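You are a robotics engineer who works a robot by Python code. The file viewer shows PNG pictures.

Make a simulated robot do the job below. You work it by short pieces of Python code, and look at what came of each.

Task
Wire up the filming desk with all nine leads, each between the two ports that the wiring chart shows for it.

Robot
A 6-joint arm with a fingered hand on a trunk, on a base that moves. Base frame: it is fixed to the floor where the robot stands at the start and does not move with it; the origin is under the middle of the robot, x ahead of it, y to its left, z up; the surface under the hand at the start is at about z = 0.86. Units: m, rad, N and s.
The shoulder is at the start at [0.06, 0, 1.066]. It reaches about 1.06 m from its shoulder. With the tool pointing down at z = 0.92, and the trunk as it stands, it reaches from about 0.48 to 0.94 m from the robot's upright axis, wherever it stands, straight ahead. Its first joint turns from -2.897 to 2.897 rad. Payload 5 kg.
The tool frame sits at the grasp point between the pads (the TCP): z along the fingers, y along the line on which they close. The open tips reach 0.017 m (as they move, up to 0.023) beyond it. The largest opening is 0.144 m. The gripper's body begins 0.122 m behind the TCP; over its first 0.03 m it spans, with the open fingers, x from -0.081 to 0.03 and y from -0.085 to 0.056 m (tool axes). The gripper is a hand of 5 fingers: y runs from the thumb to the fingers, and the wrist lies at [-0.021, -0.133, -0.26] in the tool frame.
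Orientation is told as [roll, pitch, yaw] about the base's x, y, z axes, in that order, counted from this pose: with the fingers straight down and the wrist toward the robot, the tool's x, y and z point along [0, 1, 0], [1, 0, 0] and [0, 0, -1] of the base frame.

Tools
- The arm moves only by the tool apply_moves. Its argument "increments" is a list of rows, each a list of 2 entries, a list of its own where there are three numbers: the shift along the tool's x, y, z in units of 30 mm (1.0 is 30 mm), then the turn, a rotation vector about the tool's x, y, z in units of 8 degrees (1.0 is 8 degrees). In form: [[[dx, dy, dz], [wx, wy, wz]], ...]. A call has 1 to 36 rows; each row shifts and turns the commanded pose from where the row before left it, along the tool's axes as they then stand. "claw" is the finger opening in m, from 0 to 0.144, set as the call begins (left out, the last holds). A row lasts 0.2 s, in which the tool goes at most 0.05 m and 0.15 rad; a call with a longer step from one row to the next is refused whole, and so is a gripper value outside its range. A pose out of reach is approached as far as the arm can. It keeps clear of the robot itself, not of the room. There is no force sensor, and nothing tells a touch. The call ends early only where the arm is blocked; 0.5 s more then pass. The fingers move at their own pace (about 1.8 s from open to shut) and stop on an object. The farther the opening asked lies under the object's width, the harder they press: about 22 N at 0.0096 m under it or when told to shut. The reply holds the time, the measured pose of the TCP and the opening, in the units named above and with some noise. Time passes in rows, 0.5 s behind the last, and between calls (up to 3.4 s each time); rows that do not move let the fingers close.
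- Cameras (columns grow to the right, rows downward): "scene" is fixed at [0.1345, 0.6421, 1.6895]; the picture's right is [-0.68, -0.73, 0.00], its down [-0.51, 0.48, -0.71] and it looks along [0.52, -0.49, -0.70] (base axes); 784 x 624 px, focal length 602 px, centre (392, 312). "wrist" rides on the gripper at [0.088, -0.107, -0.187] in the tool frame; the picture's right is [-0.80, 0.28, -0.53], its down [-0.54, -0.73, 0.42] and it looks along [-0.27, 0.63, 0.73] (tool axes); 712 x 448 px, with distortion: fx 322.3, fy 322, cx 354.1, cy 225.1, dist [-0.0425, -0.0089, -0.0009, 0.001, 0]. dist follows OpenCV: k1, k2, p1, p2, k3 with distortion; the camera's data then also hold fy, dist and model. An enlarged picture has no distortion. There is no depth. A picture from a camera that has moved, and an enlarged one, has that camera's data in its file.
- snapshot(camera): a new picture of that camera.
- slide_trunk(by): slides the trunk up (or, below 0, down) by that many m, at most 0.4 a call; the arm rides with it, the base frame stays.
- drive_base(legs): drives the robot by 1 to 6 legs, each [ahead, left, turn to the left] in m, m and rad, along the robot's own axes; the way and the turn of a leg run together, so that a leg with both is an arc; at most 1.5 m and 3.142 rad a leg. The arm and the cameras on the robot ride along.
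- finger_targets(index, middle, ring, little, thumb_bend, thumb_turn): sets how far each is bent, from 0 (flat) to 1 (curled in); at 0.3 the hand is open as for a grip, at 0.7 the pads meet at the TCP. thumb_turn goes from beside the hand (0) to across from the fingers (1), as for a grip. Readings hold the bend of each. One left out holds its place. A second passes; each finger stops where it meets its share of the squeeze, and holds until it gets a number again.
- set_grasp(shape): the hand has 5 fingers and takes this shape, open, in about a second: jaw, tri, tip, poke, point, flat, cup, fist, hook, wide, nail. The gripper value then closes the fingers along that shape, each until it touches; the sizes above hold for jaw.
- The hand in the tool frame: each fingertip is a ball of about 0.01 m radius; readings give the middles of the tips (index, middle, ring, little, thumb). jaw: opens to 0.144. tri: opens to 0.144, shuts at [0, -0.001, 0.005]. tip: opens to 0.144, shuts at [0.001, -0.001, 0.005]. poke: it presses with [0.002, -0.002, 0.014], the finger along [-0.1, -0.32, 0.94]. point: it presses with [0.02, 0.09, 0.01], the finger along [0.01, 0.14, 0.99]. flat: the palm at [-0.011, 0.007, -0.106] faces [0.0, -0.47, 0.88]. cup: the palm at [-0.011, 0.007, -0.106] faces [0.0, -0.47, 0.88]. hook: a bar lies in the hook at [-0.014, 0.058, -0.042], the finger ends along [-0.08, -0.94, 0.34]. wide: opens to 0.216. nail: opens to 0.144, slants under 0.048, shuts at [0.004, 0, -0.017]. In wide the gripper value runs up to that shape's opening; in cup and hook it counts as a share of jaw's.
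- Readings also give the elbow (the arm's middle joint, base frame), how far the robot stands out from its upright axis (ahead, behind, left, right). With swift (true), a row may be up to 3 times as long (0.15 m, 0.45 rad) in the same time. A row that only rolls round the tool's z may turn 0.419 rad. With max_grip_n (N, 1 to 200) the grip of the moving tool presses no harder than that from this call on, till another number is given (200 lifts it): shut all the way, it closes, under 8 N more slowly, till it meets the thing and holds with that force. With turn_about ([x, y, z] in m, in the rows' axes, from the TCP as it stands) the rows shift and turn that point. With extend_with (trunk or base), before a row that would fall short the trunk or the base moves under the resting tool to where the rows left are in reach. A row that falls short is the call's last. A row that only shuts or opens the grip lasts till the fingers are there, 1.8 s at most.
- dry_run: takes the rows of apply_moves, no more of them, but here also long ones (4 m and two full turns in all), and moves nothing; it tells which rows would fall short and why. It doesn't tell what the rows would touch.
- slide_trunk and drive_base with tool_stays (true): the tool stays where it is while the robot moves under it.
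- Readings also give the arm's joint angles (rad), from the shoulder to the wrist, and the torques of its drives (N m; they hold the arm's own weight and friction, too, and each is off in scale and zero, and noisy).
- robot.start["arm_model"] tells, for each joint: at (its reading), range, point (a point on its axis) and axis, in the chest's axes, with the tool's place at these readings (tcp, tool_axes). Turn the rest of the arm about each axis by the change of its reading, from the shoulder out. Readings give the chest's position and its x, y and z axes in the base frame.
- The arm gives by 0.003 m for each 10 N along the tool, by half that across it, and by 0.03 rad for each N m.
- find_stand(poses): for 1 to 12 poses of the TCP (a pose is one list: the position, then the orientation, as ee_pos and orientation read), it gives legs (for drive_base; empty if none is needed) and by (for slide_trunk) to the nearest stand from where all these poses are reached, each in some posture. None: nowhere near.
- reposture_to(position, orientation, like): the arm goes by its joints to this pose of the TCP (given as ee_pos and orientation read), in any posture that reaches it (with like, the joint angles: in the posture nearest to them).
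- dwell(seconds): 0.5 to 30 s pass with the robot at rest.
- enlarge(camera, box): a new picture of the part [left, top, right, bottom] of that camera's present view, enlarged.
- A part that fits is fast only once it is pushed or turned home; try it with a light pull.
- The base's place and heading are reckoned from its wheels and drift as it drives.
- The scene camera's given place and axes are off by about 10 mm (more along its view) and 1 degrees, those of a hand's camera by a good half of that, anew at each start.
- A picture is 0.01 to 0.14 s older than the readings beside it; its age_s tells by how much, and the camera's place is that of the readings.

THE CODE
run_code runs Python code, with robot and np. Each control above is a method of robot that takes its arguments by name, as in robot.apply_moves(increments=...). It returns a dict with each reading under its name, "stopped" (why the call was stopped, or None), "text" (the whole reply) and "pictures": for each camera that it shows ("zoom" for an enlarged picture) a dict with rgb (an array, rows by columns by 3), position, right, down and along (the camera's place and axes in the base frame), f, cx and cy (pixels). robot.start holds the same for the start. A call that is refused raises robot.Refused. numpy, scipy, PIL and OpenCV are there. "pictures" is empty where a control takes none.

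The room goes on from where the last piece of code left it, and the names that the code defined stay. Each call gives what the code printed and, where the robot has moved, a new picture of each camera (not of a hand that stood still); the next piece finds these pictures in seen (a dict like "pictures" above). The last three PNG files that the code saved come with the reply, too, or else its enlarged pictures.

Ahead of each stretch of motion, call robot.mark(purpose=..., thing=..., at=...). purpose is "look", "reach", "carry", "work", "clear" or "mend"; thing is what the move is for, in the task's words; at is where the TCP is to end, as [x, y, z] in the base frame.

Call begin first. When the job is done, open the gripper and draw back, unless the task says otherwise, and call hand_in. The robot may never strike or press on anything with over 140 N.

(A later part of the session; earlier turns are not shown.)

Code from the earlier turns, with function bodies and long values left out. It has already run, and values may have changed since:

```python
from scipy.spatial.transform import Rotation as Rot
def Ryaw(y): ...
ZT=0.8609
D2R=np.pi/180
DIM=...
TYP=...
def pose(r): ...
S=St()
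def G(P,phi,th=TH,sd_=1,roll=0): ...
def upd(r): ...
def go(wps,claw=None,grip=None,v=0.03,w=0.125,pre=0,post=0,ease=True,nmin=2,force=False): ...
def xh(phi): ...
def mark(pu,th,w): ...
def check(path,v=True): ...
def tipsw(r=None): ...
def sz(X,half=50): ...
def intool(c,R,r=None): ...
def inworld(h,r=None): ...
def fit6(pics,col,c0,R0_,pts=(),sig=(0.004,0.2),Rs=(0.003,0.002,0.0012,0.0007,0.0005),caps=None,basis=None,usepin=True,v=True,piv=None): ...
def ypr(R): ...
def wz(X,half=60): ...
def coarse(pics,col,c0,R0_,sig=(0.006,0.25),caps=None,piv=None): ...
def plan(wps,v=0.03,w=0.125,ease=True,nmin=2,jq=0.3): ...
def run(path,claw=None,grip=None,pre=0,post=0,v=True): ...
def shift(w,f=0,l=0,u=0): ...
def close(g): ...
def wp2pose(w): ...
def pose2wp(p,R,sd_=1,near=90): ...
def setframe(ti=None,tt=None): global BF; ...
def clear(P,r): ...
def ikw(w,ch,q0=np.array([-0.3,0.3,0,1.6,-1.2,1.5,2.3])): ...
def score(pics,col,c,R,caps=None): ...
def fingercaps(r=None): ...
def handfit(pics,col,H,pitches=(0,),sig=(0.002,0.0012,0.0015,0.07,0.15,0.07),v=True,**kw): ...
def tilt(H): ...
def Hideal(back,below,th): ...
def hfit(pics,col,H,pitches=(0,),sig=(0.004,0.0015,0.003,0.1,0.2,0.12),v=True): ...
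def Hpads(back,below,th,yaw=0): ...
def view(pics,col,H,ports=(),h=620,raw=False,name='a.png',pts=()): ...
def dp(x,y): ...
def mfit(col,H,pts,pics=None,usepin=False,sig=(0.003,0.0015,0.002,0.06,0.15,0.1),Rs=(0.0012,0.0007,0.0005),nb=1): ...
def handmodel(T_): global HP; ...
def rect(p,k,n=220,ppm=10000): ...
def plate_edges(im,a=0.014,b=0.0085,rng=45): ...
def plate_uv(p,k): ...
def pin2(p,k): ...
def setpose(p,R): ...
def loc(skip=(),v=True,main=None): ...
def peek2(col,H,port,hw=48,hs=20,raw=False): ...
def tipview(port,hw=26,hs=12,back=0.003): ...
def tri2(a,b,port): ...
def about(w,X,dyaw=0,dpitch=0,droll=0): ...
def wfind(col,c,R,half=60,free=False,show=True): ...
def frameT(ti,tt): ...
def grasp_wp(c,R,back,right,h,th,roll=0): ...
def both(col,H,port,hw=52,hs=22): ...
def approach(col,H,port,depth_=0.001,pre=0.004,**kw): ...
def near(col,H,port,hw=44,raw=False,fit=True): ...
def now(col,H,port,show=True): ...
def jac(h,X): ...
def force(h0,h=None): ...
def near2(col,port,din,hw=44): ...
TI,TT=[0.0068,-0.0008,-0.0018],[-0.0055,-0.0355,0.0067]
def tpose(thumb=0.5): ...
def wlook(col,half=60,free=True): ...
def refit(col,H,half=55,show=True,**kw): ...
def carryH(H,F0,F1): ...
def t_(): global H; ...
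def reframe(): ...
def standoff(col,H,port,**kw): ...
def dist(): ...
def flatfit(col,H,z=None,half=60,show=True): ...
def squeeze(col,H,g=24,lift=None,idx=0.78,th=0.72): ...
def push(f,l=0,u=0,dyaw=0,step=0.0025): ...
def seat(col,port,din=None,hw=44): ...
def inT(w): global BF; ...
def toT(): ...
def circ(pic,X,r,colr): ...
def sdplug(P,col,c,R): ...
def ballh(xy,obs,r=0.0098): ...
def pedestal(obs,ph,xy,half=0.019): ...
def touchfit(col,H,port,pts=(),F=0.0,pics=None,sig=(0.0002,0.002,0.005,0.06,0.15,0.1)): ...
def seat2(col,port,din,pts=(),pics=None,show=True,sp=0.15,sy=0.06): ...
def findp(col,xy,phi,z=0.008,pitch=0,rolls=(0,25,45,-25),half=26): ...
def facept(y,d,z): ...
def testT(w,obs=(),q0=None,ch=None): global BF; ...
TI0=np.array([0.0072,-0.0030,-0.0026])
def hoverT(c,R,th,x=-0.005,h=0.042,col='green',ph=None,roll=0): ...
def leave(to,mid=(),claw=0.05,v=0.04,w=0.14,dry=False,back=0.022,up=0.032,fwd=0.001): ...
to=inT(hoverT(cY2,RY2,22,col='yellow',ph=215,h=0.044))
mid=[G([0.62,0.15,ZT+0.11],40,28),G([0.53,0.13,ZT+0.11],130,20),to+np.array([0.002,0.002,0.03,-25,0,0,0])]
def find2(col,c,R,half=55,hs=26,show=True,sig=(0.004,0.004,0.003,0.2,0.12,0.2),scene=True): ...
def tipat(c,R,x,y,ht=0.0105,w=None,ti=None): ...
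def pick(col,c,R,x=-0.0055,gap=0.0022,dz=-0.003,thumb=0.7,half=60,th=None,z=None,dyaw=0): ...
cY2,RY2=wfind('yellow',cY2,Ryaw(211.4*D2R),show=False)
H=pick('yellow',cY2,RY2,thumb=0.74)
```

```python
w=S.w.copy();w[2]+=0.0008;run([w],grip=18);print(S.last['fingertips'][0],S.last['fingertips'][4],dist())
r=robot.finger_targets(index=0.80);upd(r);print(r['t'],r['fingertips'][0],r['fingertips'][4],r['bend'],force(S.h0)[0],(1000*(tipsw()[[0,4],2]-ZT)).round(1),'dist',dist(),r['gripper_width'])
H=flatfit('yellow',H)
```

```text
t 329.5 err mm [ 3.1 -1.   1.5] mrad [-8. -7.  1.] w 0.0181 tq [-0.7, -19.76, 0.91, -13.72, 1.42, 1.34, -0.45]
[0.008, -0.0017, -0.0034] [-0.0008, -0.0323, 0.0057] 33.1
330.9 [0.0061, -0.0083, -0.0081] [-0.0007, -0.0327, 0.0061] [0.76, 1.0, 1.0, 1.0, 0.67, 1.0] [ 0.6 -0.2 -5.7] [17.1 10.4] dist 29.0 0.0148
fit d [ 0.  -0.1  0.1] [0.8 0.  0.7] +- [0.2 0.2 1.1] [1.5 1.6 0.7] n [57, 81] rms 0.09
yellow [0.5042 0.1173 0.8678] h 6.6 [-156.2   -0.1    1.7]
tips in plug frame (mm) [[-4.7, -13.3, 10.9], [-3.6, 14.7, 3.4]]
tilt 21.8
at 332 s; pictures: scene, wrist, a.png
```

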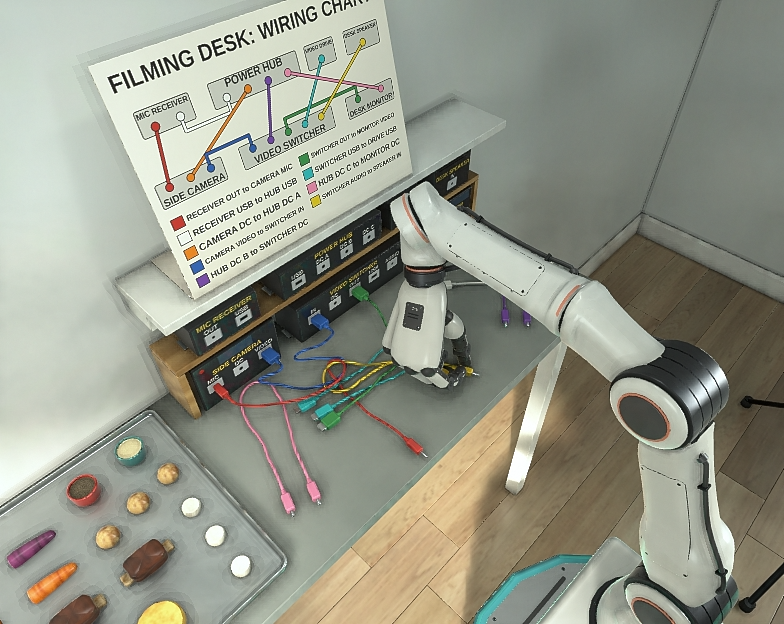

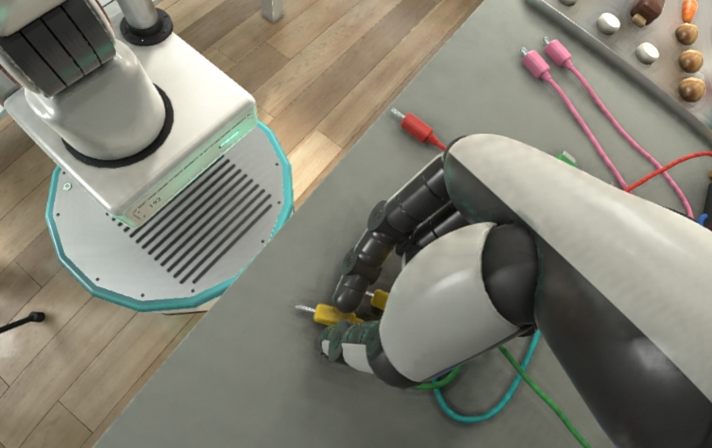

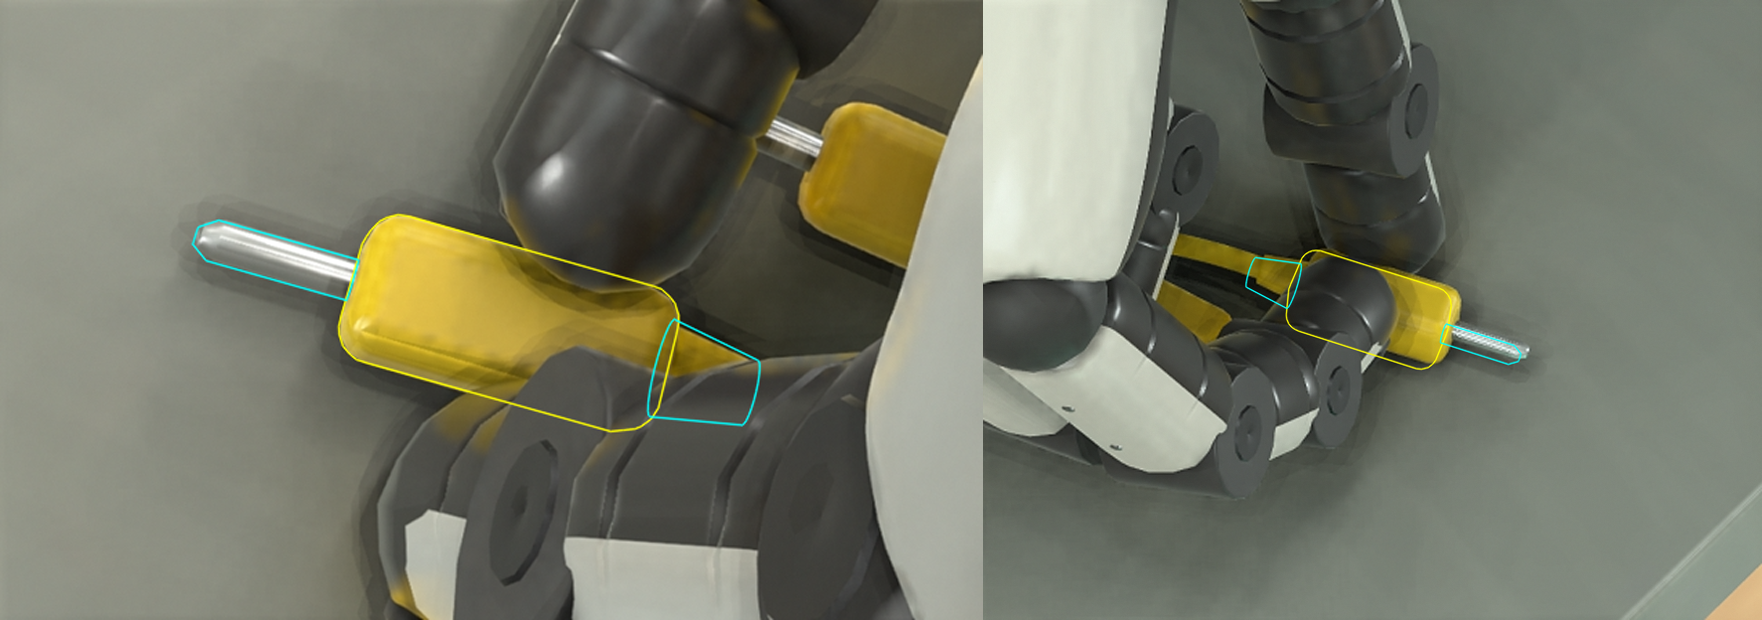

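```python
for i,h in enumerate(S.hist[:52]):
    p,R=pose(h);F=np.array(h['fingertips']);Wd=p+F[[0,4]]@R.T
    print(i,h['t'],h.get('shape'),h.get('bend'),h['fingertips'][0],h['fingertips'][4],h['gripper_width'],Wd.mean(0).round(3),(1000*(Wd[:,2]-ZT)).round(0),np.round(np.array(h['orientation'])/D2R))
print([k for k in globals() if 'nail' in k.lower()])
```

```text
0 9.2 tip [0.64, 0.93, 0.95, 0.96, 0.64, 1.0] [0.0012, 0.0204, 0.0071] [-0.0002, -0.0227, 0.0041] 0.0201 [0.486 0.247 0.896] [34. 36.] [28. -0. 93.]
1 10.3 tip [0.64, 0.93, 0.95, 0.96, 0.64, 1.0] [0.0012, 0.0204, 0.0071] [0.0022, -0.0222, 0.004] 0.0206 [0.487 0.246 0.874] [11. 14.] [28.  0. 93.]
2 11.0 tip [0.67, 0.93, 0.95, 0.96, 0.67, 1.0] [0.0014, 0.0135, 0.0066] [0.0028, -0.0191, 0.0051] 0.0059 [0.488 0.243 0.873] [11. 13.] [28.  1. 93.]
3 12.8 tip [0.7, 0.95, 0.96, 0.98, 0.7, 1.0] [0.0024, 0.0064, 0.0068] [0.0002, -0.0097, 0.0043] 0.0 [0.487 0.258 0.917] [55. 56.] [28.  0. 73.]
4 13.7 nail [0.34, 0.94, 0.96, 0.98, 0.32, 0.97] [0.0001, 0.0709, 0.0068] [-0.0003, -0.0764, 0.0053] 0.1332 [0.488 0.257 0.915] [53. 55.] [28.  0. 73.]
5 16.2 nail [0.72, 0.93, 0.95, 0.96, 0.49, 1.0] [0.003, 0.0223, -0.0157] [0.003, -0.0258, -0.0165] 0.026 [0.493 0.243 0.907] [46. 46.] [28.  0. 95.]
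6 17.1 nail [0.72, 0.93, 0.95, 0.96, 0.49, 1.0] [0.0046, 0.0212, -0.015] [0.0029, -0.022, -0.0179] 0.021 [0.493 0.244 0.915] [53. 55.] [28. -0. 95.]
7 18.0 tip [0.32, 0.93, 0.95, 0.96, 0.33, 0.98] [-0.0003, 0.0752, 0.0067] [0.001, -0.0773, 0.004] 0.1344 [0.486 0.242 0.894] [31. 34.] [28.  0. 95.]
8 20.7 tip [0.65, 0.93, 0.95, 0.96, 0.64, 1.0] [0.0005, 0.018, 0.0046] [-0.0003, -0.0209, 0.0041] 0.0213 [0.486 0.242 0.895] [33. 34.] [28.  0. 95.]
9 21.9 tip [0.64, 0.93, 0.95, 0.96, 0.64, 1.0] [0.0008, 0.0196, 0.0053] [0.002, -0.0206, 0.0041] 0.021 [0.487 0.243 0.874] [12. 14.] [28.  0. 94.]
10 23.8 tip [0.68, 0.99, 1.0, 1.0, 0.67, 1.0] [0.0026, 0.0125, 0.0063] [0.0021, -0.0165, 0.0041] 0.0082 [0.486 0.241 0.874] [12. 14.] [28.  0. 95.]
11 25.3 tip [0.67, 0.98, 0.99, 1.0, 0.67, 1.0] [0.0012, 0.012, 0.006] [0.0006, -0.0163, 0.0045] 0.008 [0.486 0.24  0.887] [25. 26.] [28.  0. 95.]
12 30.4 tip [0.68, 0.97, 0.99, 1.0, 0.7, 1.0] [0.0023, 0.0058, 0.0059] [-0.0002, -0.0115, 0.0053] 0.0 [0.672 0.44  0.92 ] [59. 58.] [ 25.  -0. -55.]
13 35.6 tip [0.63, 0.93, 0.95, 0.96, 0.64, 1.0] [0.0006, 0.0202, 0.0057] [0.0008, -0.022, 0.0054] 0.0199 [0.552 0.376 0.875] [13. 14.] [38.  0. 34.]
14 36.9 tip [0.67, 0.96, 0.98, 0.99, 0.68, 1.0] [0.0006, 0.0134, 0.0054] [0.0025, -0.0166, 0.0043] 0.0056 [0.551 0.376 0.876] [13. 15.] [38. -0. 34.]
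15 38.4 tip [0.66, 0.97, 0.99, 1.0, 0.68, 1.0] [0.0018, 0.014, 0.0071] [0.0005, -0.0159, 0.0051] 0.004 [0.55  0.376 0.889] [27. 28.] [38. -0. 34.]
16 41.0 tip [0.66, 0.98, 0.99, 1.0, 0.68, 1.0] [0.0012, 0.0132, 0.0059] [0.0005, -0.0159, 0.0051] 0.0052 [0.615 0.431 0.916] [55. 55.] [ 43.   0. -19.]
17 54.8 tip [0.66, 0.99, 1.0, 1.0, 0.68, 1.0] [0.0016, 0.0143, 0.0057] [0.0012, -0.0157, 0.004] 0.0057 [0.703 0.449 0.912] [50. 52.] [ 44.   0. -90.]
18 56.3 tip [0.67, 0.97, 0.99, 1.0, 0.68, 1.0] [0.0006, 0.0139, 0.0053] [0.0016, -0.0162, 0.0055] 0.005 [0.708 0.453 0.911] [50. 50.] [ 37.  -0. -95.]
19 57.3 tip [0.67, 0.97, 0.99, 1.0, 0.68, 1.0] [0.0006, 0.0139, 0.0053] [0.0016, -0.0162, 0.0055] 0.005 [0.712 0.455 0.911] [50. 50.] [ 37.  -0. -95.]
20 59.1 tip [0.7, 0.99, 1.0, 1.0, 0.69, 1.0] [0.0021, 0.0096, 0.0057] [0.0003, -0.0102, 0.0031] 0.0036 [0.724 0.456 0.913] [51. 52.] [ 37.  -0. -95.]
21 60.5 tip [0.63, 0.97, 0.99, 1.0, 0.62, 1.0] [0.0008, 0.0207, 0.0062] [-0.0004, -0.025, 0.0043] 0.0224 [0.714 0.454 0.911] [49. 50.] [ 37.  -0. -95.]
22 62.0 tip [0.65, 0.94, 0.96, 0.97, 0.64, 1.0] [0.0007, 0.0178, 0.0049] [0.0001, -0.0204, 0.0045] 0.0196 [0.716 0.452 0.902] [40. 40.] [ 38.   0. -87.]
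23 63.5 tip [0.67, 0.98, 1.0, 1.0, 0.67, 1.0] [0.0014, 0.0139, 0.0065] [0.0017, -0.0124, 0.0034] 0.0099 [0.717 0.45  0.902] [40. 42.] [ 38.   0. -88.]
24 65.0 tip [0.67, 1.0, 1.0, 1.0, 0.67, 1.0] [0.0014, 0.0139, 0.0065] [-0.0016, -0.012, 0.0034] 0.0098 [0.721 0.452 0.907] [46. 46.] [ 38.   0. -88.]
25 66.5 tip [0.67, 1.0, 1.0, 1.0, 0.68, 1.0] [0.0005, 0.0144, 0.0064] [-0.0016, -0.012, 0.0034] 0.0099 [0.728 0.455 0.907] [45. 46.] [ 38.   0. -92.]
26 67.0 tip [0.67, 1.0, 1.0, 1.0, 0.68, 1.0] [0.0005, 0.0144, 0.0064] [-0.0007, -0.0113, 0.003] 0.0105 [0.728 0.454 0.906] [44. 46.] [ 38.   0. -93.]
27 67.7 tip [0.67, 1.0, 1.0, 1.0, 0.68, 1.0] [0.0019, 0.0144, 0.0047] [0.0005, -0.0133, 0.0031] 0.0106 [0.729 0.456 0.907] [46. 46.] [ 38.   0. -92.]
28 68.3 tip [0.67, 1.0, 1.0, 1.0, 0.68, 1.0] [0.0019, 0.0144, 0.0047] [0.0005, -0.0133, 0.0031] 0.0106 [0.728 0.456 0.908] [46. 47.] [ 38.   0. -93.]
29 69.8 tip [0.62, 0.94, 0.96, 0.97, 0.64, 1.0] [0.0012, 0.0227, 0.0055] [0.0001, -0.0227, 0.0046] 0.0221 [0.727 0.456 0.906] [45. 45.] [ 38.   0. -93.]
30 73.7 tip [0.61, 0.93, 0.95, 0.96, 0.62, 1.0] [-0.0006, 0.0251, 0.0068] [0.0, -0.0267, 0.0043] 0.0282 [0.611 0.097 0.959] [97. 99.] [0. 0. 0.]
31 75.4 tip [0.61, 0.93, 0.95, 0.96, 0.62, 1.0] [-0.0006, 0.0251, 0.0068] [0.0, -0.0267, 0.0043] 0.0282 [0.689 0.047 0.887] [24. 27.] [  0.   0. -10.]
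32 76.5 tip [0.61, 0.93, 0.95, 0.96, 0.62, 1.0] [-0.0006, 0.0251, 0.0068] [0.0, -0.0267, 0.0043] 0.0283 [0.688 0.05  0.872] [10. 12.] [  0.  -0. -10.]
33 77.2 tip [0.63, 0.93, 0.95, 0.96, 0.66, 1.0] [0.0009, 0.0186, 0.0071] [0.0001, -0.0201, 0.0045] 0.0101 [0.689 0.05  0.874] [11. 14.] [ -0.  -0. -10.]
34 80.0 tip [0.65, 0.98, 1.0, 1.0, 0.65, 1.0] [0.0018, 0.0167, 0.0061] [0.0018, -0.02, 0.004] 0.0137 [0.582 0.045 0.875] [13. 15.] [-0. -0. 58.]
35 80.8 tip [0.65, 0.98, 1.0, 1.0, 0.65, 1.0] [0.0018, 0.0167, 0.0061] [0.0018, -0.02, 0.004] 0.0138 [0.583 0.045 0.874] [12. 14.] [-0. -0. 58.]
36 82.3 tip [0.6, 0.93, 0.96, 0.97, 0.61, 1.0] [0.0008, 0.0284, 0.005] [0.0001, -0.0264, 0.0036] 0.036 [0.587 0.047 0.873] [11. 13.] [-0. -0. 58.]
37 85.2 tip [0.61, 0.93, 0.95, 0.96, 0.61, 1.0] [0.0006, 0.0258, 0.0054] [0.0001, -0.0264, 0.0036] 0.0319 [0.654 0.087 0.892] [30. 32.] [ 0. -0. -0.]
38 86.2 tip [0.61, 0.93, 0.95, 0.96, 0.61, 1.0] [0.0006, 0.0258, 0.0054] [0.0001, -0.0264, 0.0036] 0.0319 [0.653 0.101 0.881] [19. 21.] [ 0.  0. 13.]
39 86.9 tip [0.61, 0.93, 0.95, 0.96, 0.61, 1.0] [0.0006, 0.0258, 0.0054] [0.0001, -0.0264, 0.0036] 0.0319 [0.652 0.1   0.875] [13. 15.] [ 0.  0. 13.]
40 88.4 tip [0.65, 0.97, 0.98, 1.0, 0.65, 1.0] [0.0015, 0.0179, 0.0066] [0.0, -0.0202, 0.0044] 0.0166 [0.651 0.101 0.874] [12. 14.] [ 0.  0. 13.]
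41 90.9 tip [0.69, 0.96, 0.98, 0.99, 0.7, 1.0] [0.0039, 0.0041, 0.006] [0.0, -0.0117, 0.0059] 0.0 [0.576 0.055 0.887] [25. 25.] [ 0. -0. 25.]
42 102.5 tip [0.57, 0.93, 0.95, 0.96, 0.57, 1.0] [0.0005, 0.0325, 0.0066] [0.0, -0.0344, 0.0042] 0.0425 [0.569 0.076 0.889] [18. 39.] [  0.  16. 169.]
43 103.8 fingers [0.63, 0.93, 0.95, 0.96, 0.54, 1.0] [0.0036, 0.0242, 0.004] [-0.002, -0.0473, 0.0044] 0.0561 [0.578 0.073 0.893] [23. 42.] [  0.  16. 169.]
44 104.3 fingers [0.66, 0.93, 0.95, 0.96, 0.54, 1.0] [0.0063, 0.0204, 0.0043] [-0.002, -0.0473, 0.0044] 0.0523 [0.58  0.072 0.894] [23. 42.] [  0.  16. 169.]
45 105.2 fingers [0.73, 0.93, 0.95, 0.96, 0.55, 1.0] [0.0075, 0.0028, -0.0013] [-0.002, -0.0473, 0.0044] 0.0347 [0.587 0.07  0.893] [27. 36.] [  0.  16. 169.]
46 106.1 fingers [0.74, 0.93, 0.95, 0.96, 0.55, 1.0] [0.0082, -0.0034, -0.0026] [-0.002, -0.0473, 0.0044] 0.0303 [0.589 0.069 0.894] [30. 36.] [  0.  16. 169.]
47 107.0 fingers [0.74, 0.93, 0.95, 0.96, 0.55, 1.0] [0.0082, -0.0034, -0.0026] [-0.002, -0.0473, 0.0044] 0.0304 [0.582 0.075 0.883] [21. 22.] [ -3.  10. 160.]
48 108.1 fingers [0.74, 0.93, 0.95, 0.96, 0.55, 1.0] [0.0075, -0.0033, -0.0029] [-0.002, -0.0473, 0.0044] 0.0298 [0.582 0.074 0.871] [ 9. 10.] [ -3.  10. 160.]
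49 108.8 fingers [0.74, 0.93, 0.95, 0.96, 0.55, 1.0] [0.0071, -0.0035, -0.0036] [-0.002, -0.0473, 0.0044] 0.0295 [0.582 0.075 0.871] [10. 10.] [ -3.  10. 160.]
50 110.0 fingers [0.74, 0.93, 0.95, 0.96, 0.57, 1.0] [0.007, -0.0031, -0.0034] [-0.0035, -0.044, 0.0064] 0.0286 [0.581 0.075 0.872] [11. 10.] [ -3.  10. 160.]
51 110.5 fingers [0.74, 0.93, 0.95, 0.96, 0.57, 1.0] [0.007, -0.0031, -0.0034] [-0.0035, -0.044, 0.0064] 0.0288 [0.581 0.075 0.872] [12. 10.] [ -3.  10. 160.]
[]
at 332 s; pictures: none, as the robot has not moved
```

```python
mark('mend','yellow lead',S.w)
r=robot.finger_targets(index=0.74);upd(r);print(r['t'],r['fingertips'][0],r['fingertips'][4],r['bend'],force(S.h0)[0],(1000*(tipsw()[[0,4],2]-ZT)).round(1),'dist',dist(),r['gripper_width'])
H=flatfit('yellow',H)
```

```text
332.8 [0.0079, -0.004, -0.0018] [-0.0016, -0.0354, 0.0069] [0.74, 1.0, 1.0, 1.0, 0.67, 1.0] [-0.1 -0.2 -4.4] [10.4 10.1] dist 33.9 0.0182
fit d [ 0.1 -0.  -0.1] [-0.2 -0.   0.5] +- [0.2 0.1 1.1] [1.3 1.6 0.4] n [76, 82] rms 0.04
yellow [0.503  0.1173 0.8676] h 6.3 [-148.6   -0.1   -0.3]
tips in plug frame (mm) [[-4.6, -15.3, 4.0], [-2.6, 18.6, 3.9]]
tilt 21.9
at 333 s; pictures: scene, wrist, a.png
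```

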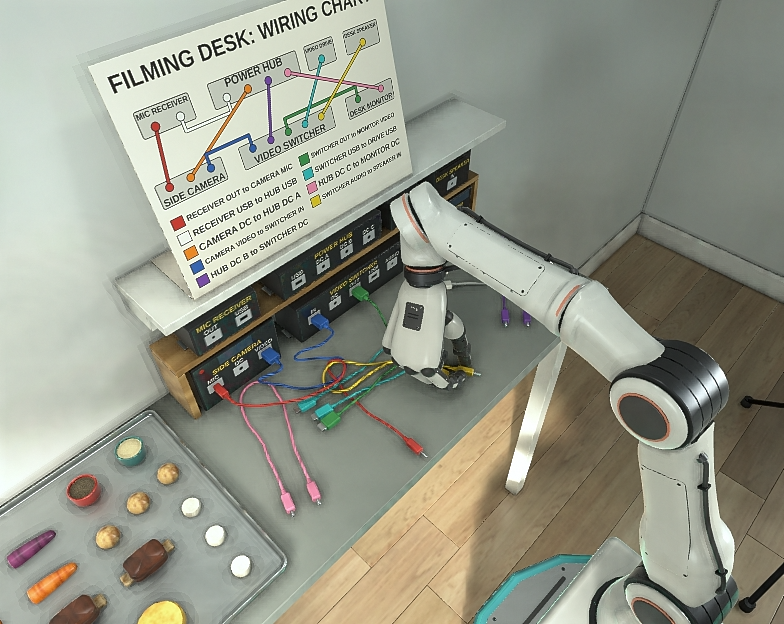

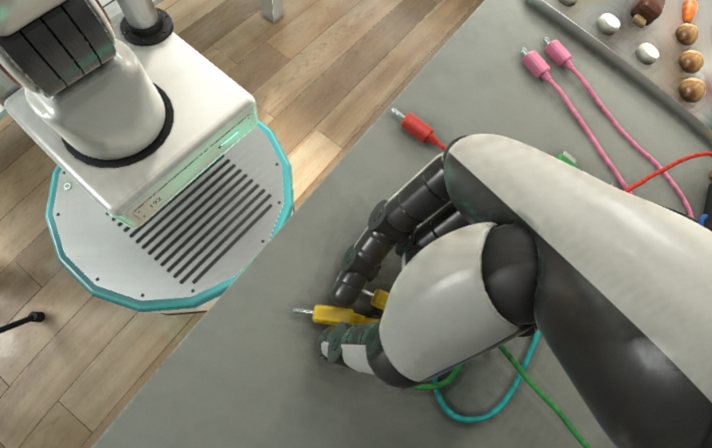

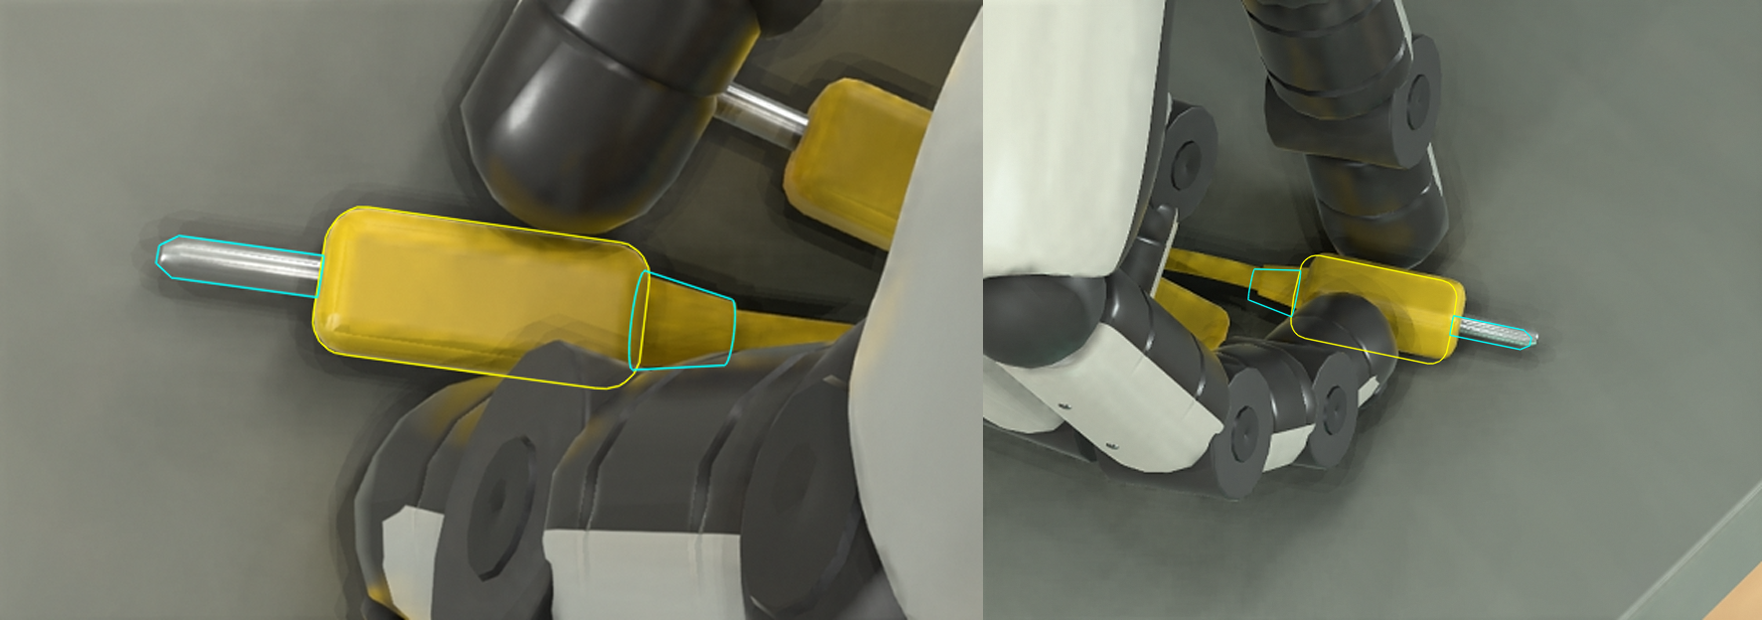

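```python
def rep(): r=S.last;print(r['t'],r['fingertips'][0],r['fingertips'][4],r.get('bend'),'F',force(S.h0)[0],'h',(1000*(tipsw()[[0,4],2]-ZT)).round(1),'dist',dist(),r['gripper_width'])
r=robot.finger_targets(thumb_bend=0.76);upd(r);rep()
H=flatfit('yellow',H)
```

```text
334.4 [0.0085, -0.003, -0.0027] [0.0001, -0.028, 0.0045] [0.74, 1.0, 1.0, 1.0, 0.63, 1.0] F [-0.5  2.4 -7.9] h [11.7 11.1] dist 27.3 0.0131
fit d [ 0.  -0.2 -0.1] [ 0.1 -0.   0.7] +- [0.2 0.2 1.2] [1.4 1.6 0.7] n [50, 82] rms 0.06
yellow [0.5024 0.1199 0.8676] h 6.4 [-146.9   -0.     0.7]
tips in plug frame (mm) [[-4.9, -12.7, 5.4], [-3.2, 14.6, 4.6]]
tilt 21.9
at 335 s; pictures: scene, wrist, a.png
```

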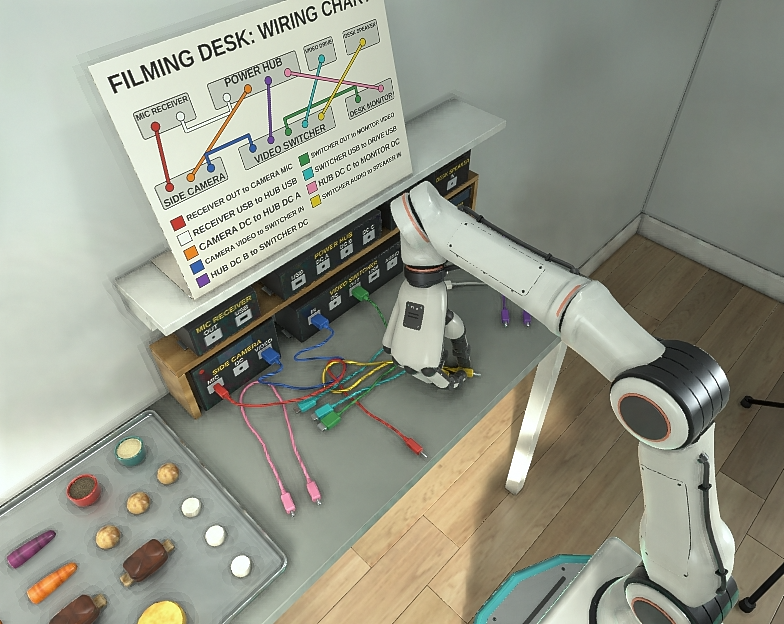

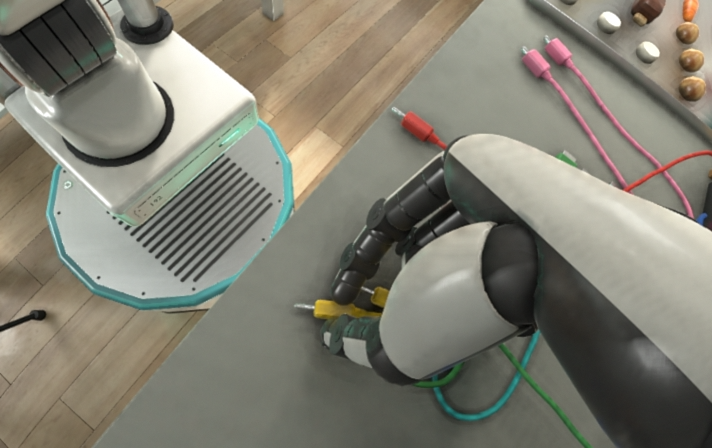

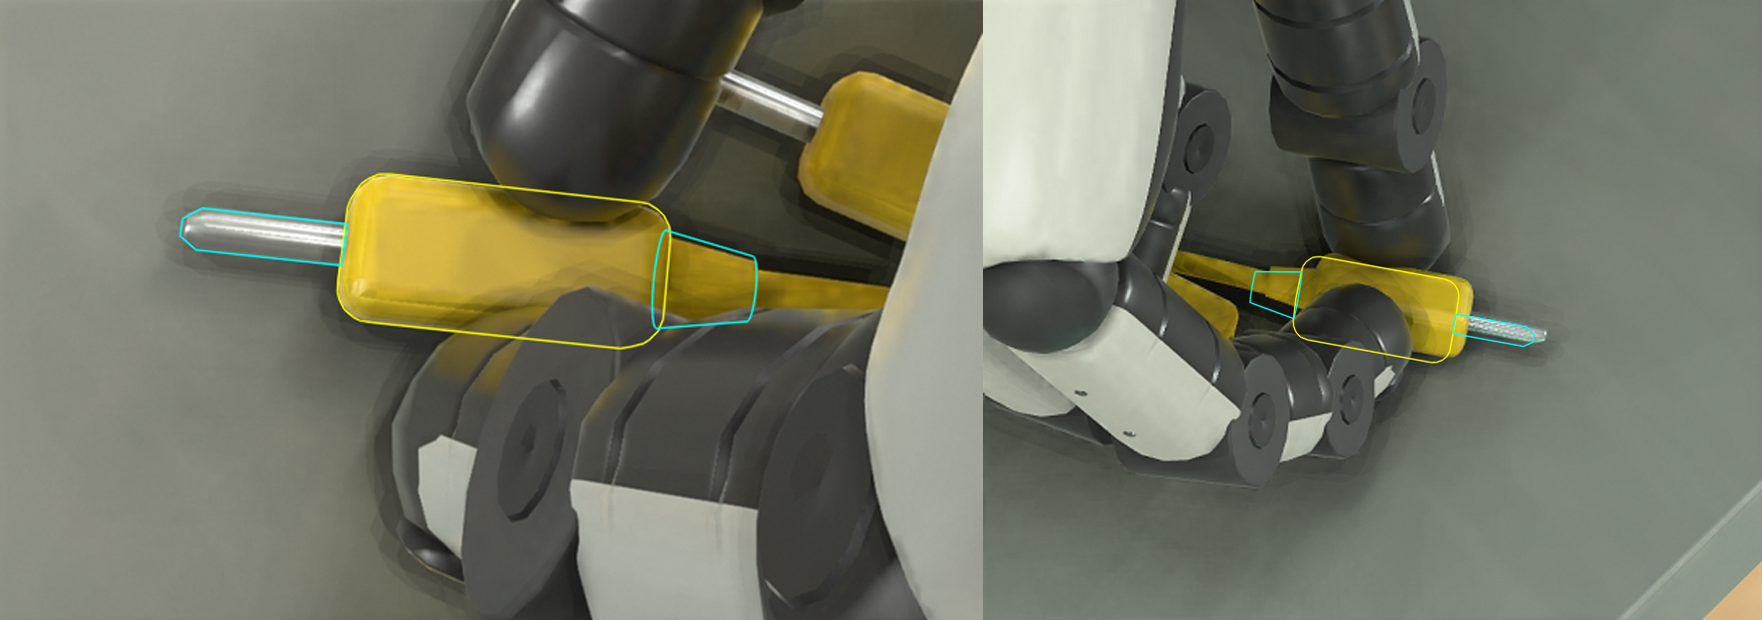

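```python
w=S.w.copy();w[2]-=0.003;go([w],v=0.003,force=True);rep()
H=flatfit('yellow',H,show=False);c2,R2=inworld(H)
c1=np.r_[0.530,0.148,ZT+0.008];R1=Rot.from_euler('ZY',[-168*D2R,5*D2R]).as_matrix()
pics=[wz((c1+c2)/2,70),sz((c1+c2)/2,36)]
view(pics,'yellow',intool(c1,R1))
```

```text
rows 2 clear rack/shelf/chart/table [0.093 0.042 0.051 0.003] [(1, 52), (0, 67), (0, 67), (1, 2)] lim 0.39 q6 2.33 dq 0.01 err 0.0000 [ 0.05  0.29  1.36 -0.63  2.33 -2.61]
t 335.5 err mm [ 2.2 -1.7  4.7] mrad [-12. -10.  -1.] w 0.013 tq [-0.59, -16.09, 0.91, -12.12, 1.19, 0.66, -0.57]
335.5 [0.0085, -0.003, -0.0027] [0.0001, -0.028, 0.0045] [0.74, 1.0, 1.0, 1.0, 0.62, 1.0] F [  0.2   0.8 -12.3] h [11.6 11.1] dist 27.3 0.013
fit d [ 0.  -0.2 -0.1] [ 0.2 -0.   0.7] +- [0.2 0.2 1.1] [1.4 1.6 0.7] n [51, 83] rms 0.06
yellow [0.5009 0.1189 0.8676] h 6.4 [-148.1   -0.     0.8]
tips in plug frame (mm) [[-4.6, -13.1, 5.4], [-3.5, 14.2, 4.6]]
tilt 21.9
at 336 s; pictures: scene, wrist, a.png
```

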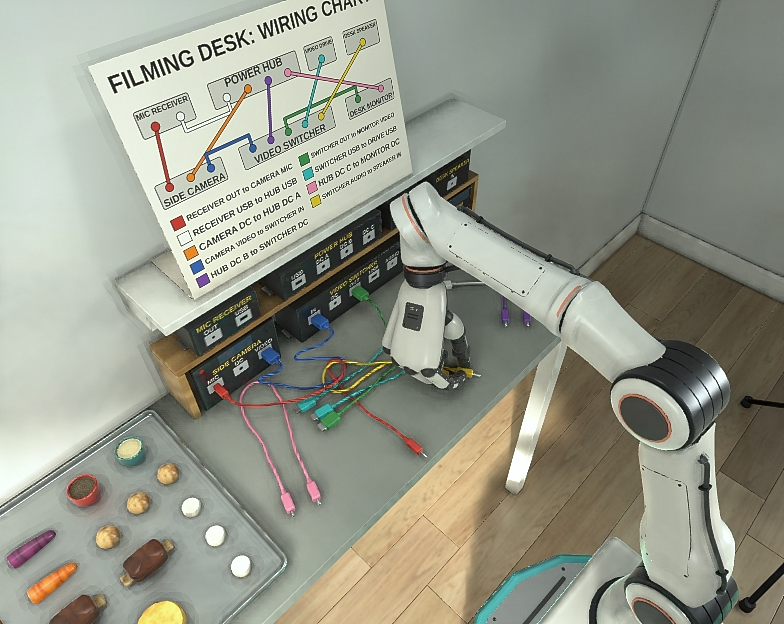

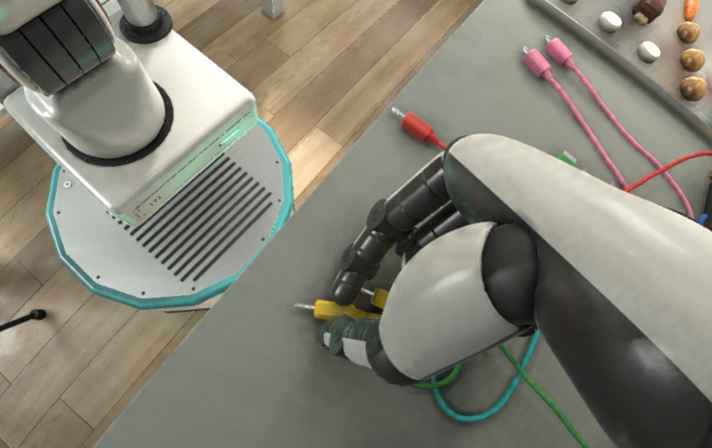

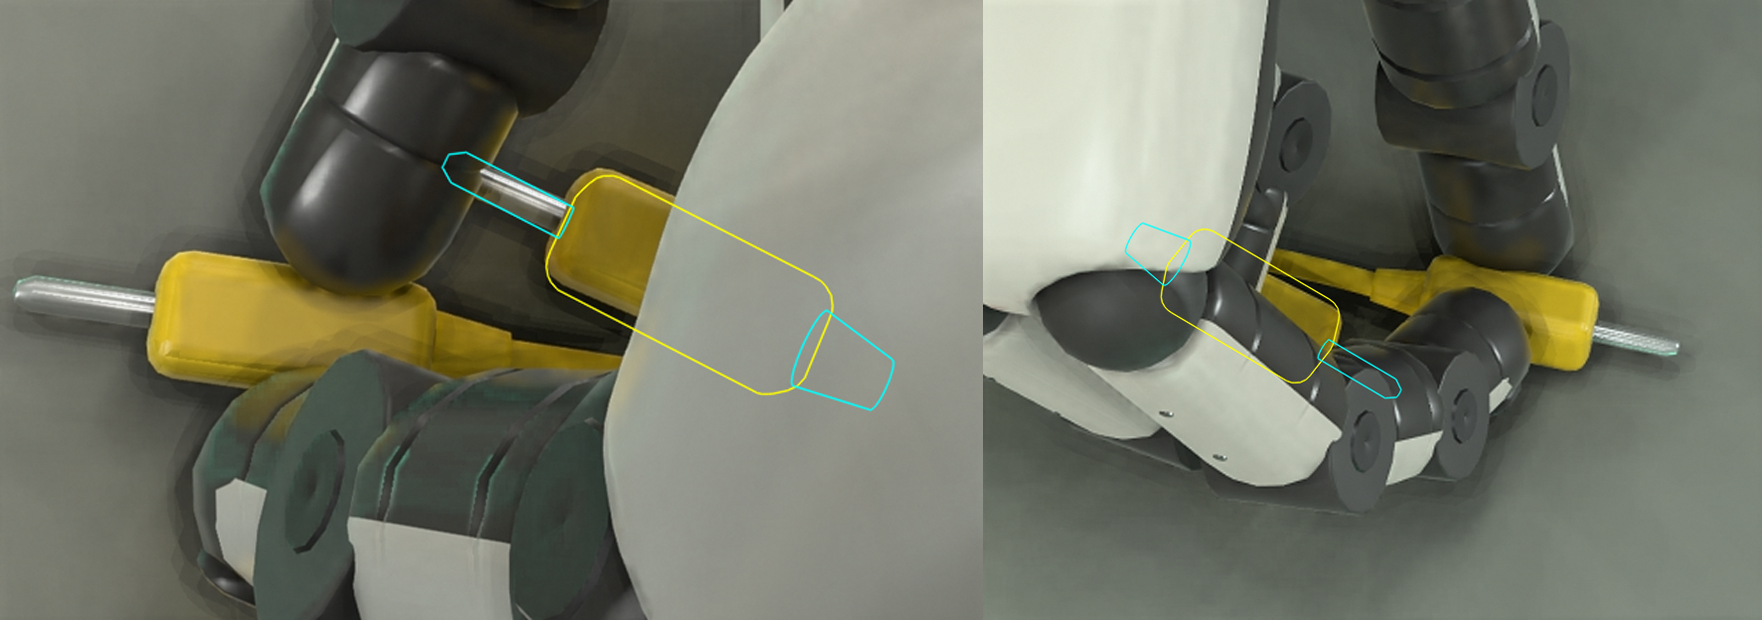

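```python
reframe();w0=S.w.copy();print(w0)
tg=G([0.5262,0.1493,ZT+0.0148],w0[3]-9,23,1,w0[6]);mark('carry','yellow lead',tg)
def at(w,z): w=np.array(w,float);w[2]=ZT+z;return w
path=plan([at(w0+(tg-w0)*0.08,0.024),at((w0+tg)/2,0.031),at(tg,0.027)],v=0.014,ease=False)+[at(tg,0.0225),at(tg,0.018),tg];check(path)
run(path);rep()
c,R=inworld(H);c[2]=ZT+0.019;pics=[wz(c,55),sz(c,26)]
H=hfit(pics[:1],'yellow',intool(c,Ryaw(ypr(R)[0]*D2R)),pitches=(0,),sig=(0.003,0.003,0.001,0.1,0.1,0.2));view(pics,'yellow',H)
```

```text
[  0.5024   0.1223   0.8677 209.503   21.7952   1.      -1.7635]
rows 7 clear rack/shelf/chart/table [0.071 0.015 0.024 0.015] [(6, 53), (6, 67), (6, 67), (6, 9)] lim 0.36 q6 2.36 dq 0.08 err 0.0000 [ 0.03  0.38  1.22 -0.6   2.36 -2.44]
t 337.5 err mm [ 2.  -0.1  1.3] mrad [-6. -2. -5.] w 0.0093 tq [-0.05, -23.28, 0.69, -14.83, 1.2, 0.96, -0.32]
337.5 [0.0067, -0.0044, -0.0019] [-0.0015, -0.0262, 0.0051] [0.74, 1.0, 1.0, 1.0, 0.63, 1.0] F [ 1.5  0.6 -0.8] h [15.7 14.2] dist 24.3 0.0093
starts [(0.74, [-160.0, 1.1, 0.5])]
plug [0.524  0.1488 0.8802] [-160.     1.1    0.5] tilt in hand 24.1
tips in plug frame (mm) [[-5.0, -10.7, -3.3], [-5.6, 13.5, -5.0]]
at 338 s; pictures: scene, wrist, a.png
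```

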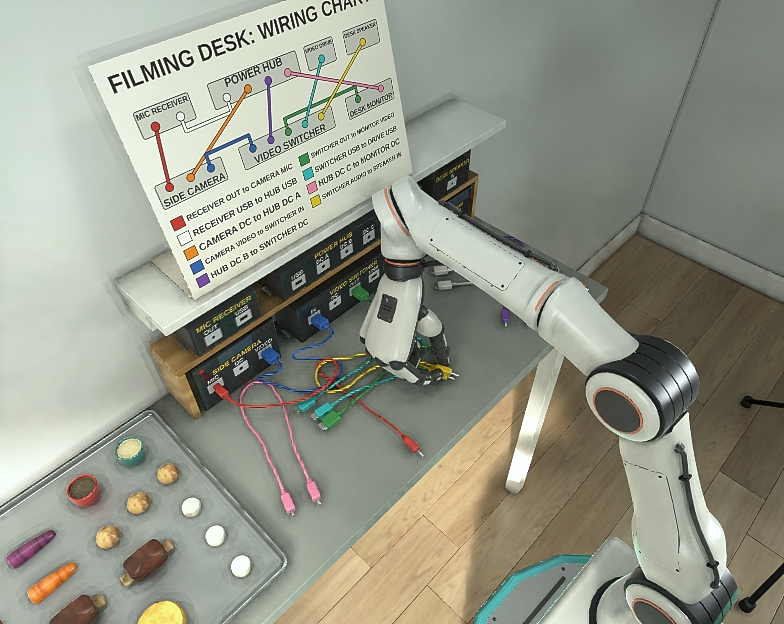

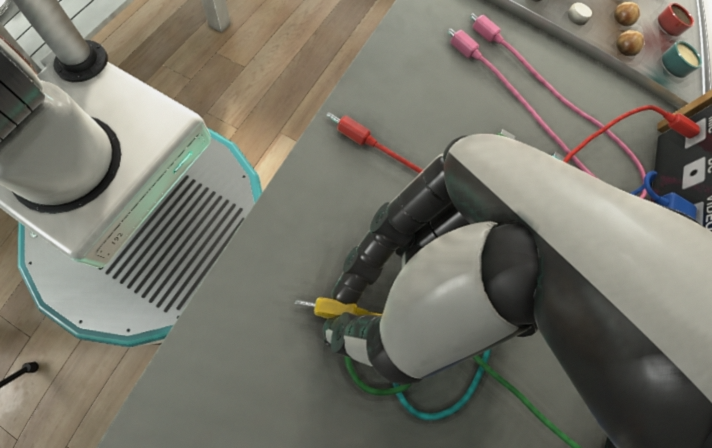

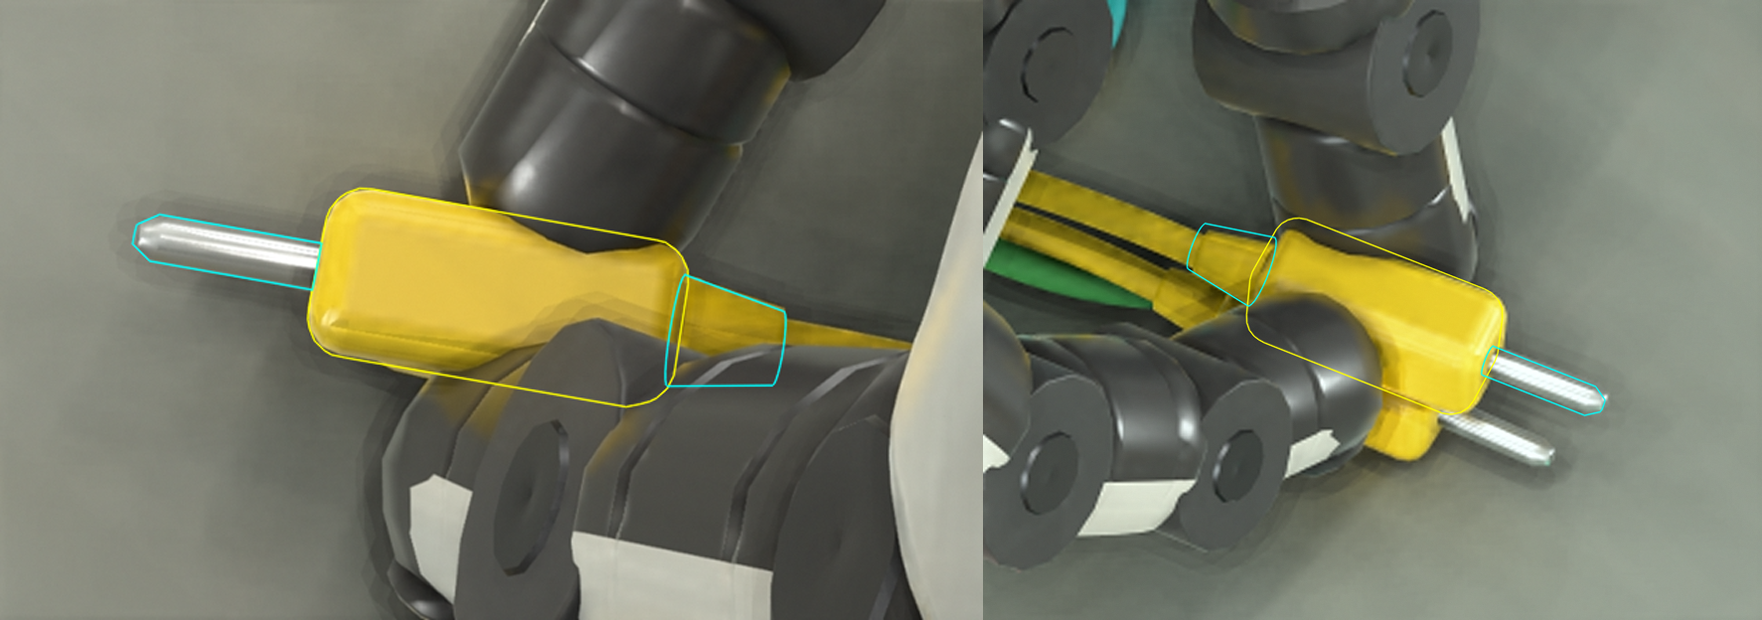

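```python
F0=S.last['fingertips'];r=robot.finger_targets(thumb_bend=0.76);upd(r);rep()
H=carryH(H,F0,r['fingertips']);c,R=inworld(H);pics=[wz(c,55),sz(c,26)]
H=hfit(pics,'yellow',H,pitches=(0,),sig=(0.003,0.003,0.002,0.2,0.1,0.2));view(pics,'yellow',H)
```

```text
339.0 [0.0087, -0.0018, -0.0007] [-0.0001, -0.0215, 0.0046] [0.73, 1.0, 1.0, 1.0, 0.65, 1.0] F [ 0.9  1.8 -3.9] h [14.  13.1] dist 22.2 0.0085
starts [(0.72, [-157.1, -0.5, -2.6])]
plug [0.5227 0.1518 0.8804] [-157.1   -0.5   -2.6] tilt in hand 22.3
tips in plug frame (mm) [[-4.1, -9.7, -5.6], [-5.2, 12.5, -5.5]]
at 339 s; pictures: scene, wrist, a.png
```

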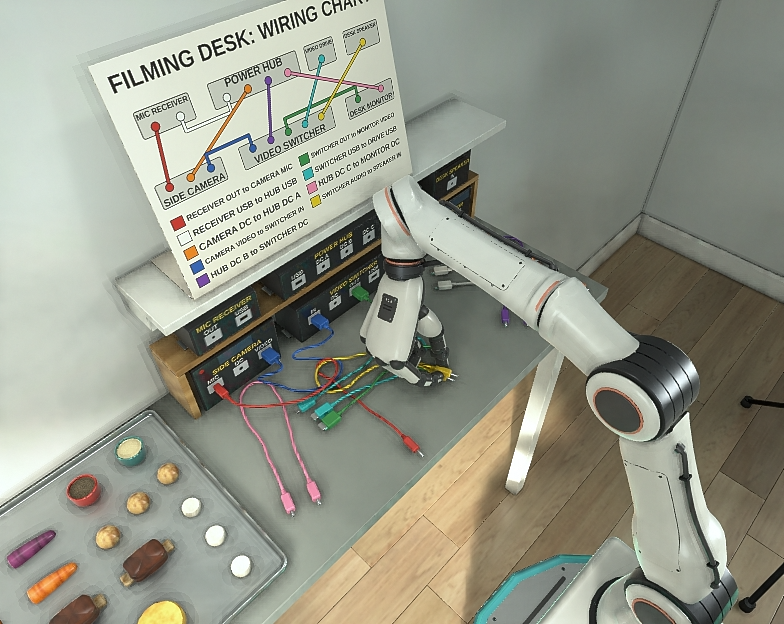

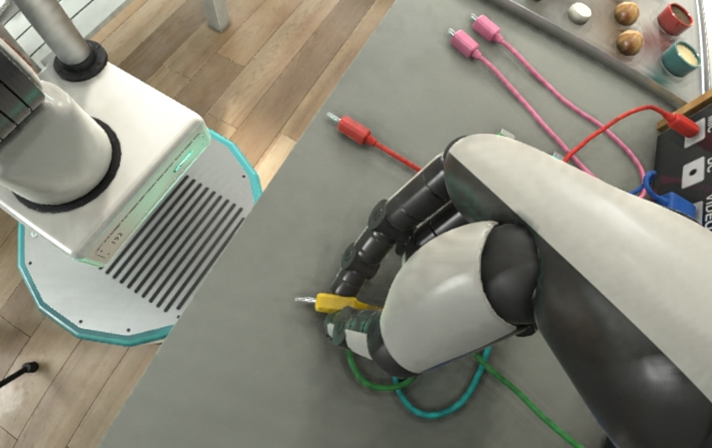

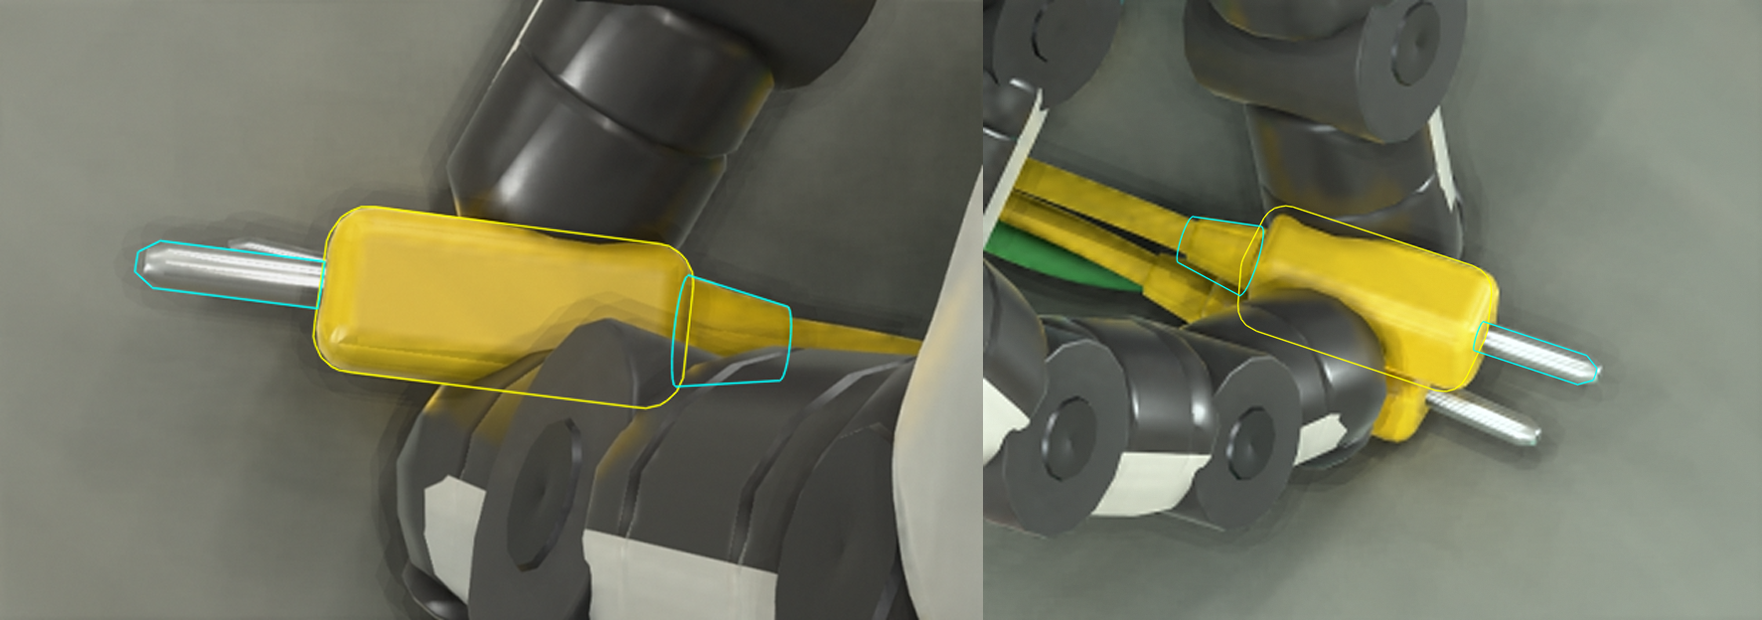

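```python
w=S.w.copy();w[:3]+=[-0.002,0.003,0.022];go([w],v=0.008,force=True);F0=r['fingertips'];rep()
H=carryH(H,F0,S.last['fingertips']);c,R=inworld(H);pics=[wz(c,55),sz(c,30)]
H=hfit(pics,'yellow',H,pitches=(-6,0,6),sig=(0.003,0.003,0.002,0.2,0.15,0.2));view(pics,'yellow',H)
```

```text
rows 5 clear rack/shelf/chart/table [0.072 0.015 0.025 0.018] [(0, 53), (0, 67), (0, 67), (0, 9)] lim 0.41 q6 2.37 dq 0.03 err 0.0000 [ 0.02  0.38  1.17 -0.66  2.45 -2.48]
t 340.6 err mm [ 2.1 -0.9 -1.2] mrad [-2. -4. -4.] w 0.0071 tq [-0.5, -23.29, 0.89, -15.97, 1.12, 1.4, -0.24]
340.6 [0.0087, -0.0018, -0.0007] [-0.0007, -0.021, 0.005] [0.73, 1.0, 1.0, 1.0, 0.65, 1.0] F [0.8 0.6 1.6] h [33.9 32.3] dist 22.1 0.0071
starts [(0.63, [-153.9, -2.8, -12.1]), (0.61, [-154.4, -4.6, -1.8]), (0.62, [-153.9, -2.8, -12.1])]
plug [0.5217 0.1543 0.8995] [-153.9   -2.8  -12.1] tilt in hand 19.8
tips in plug frame (mm) [[-3.8, -8.7, -6.1], [-4.3, 13.2, -3.1]]
at 341 s; pictures: scene, wrist, a.png
```

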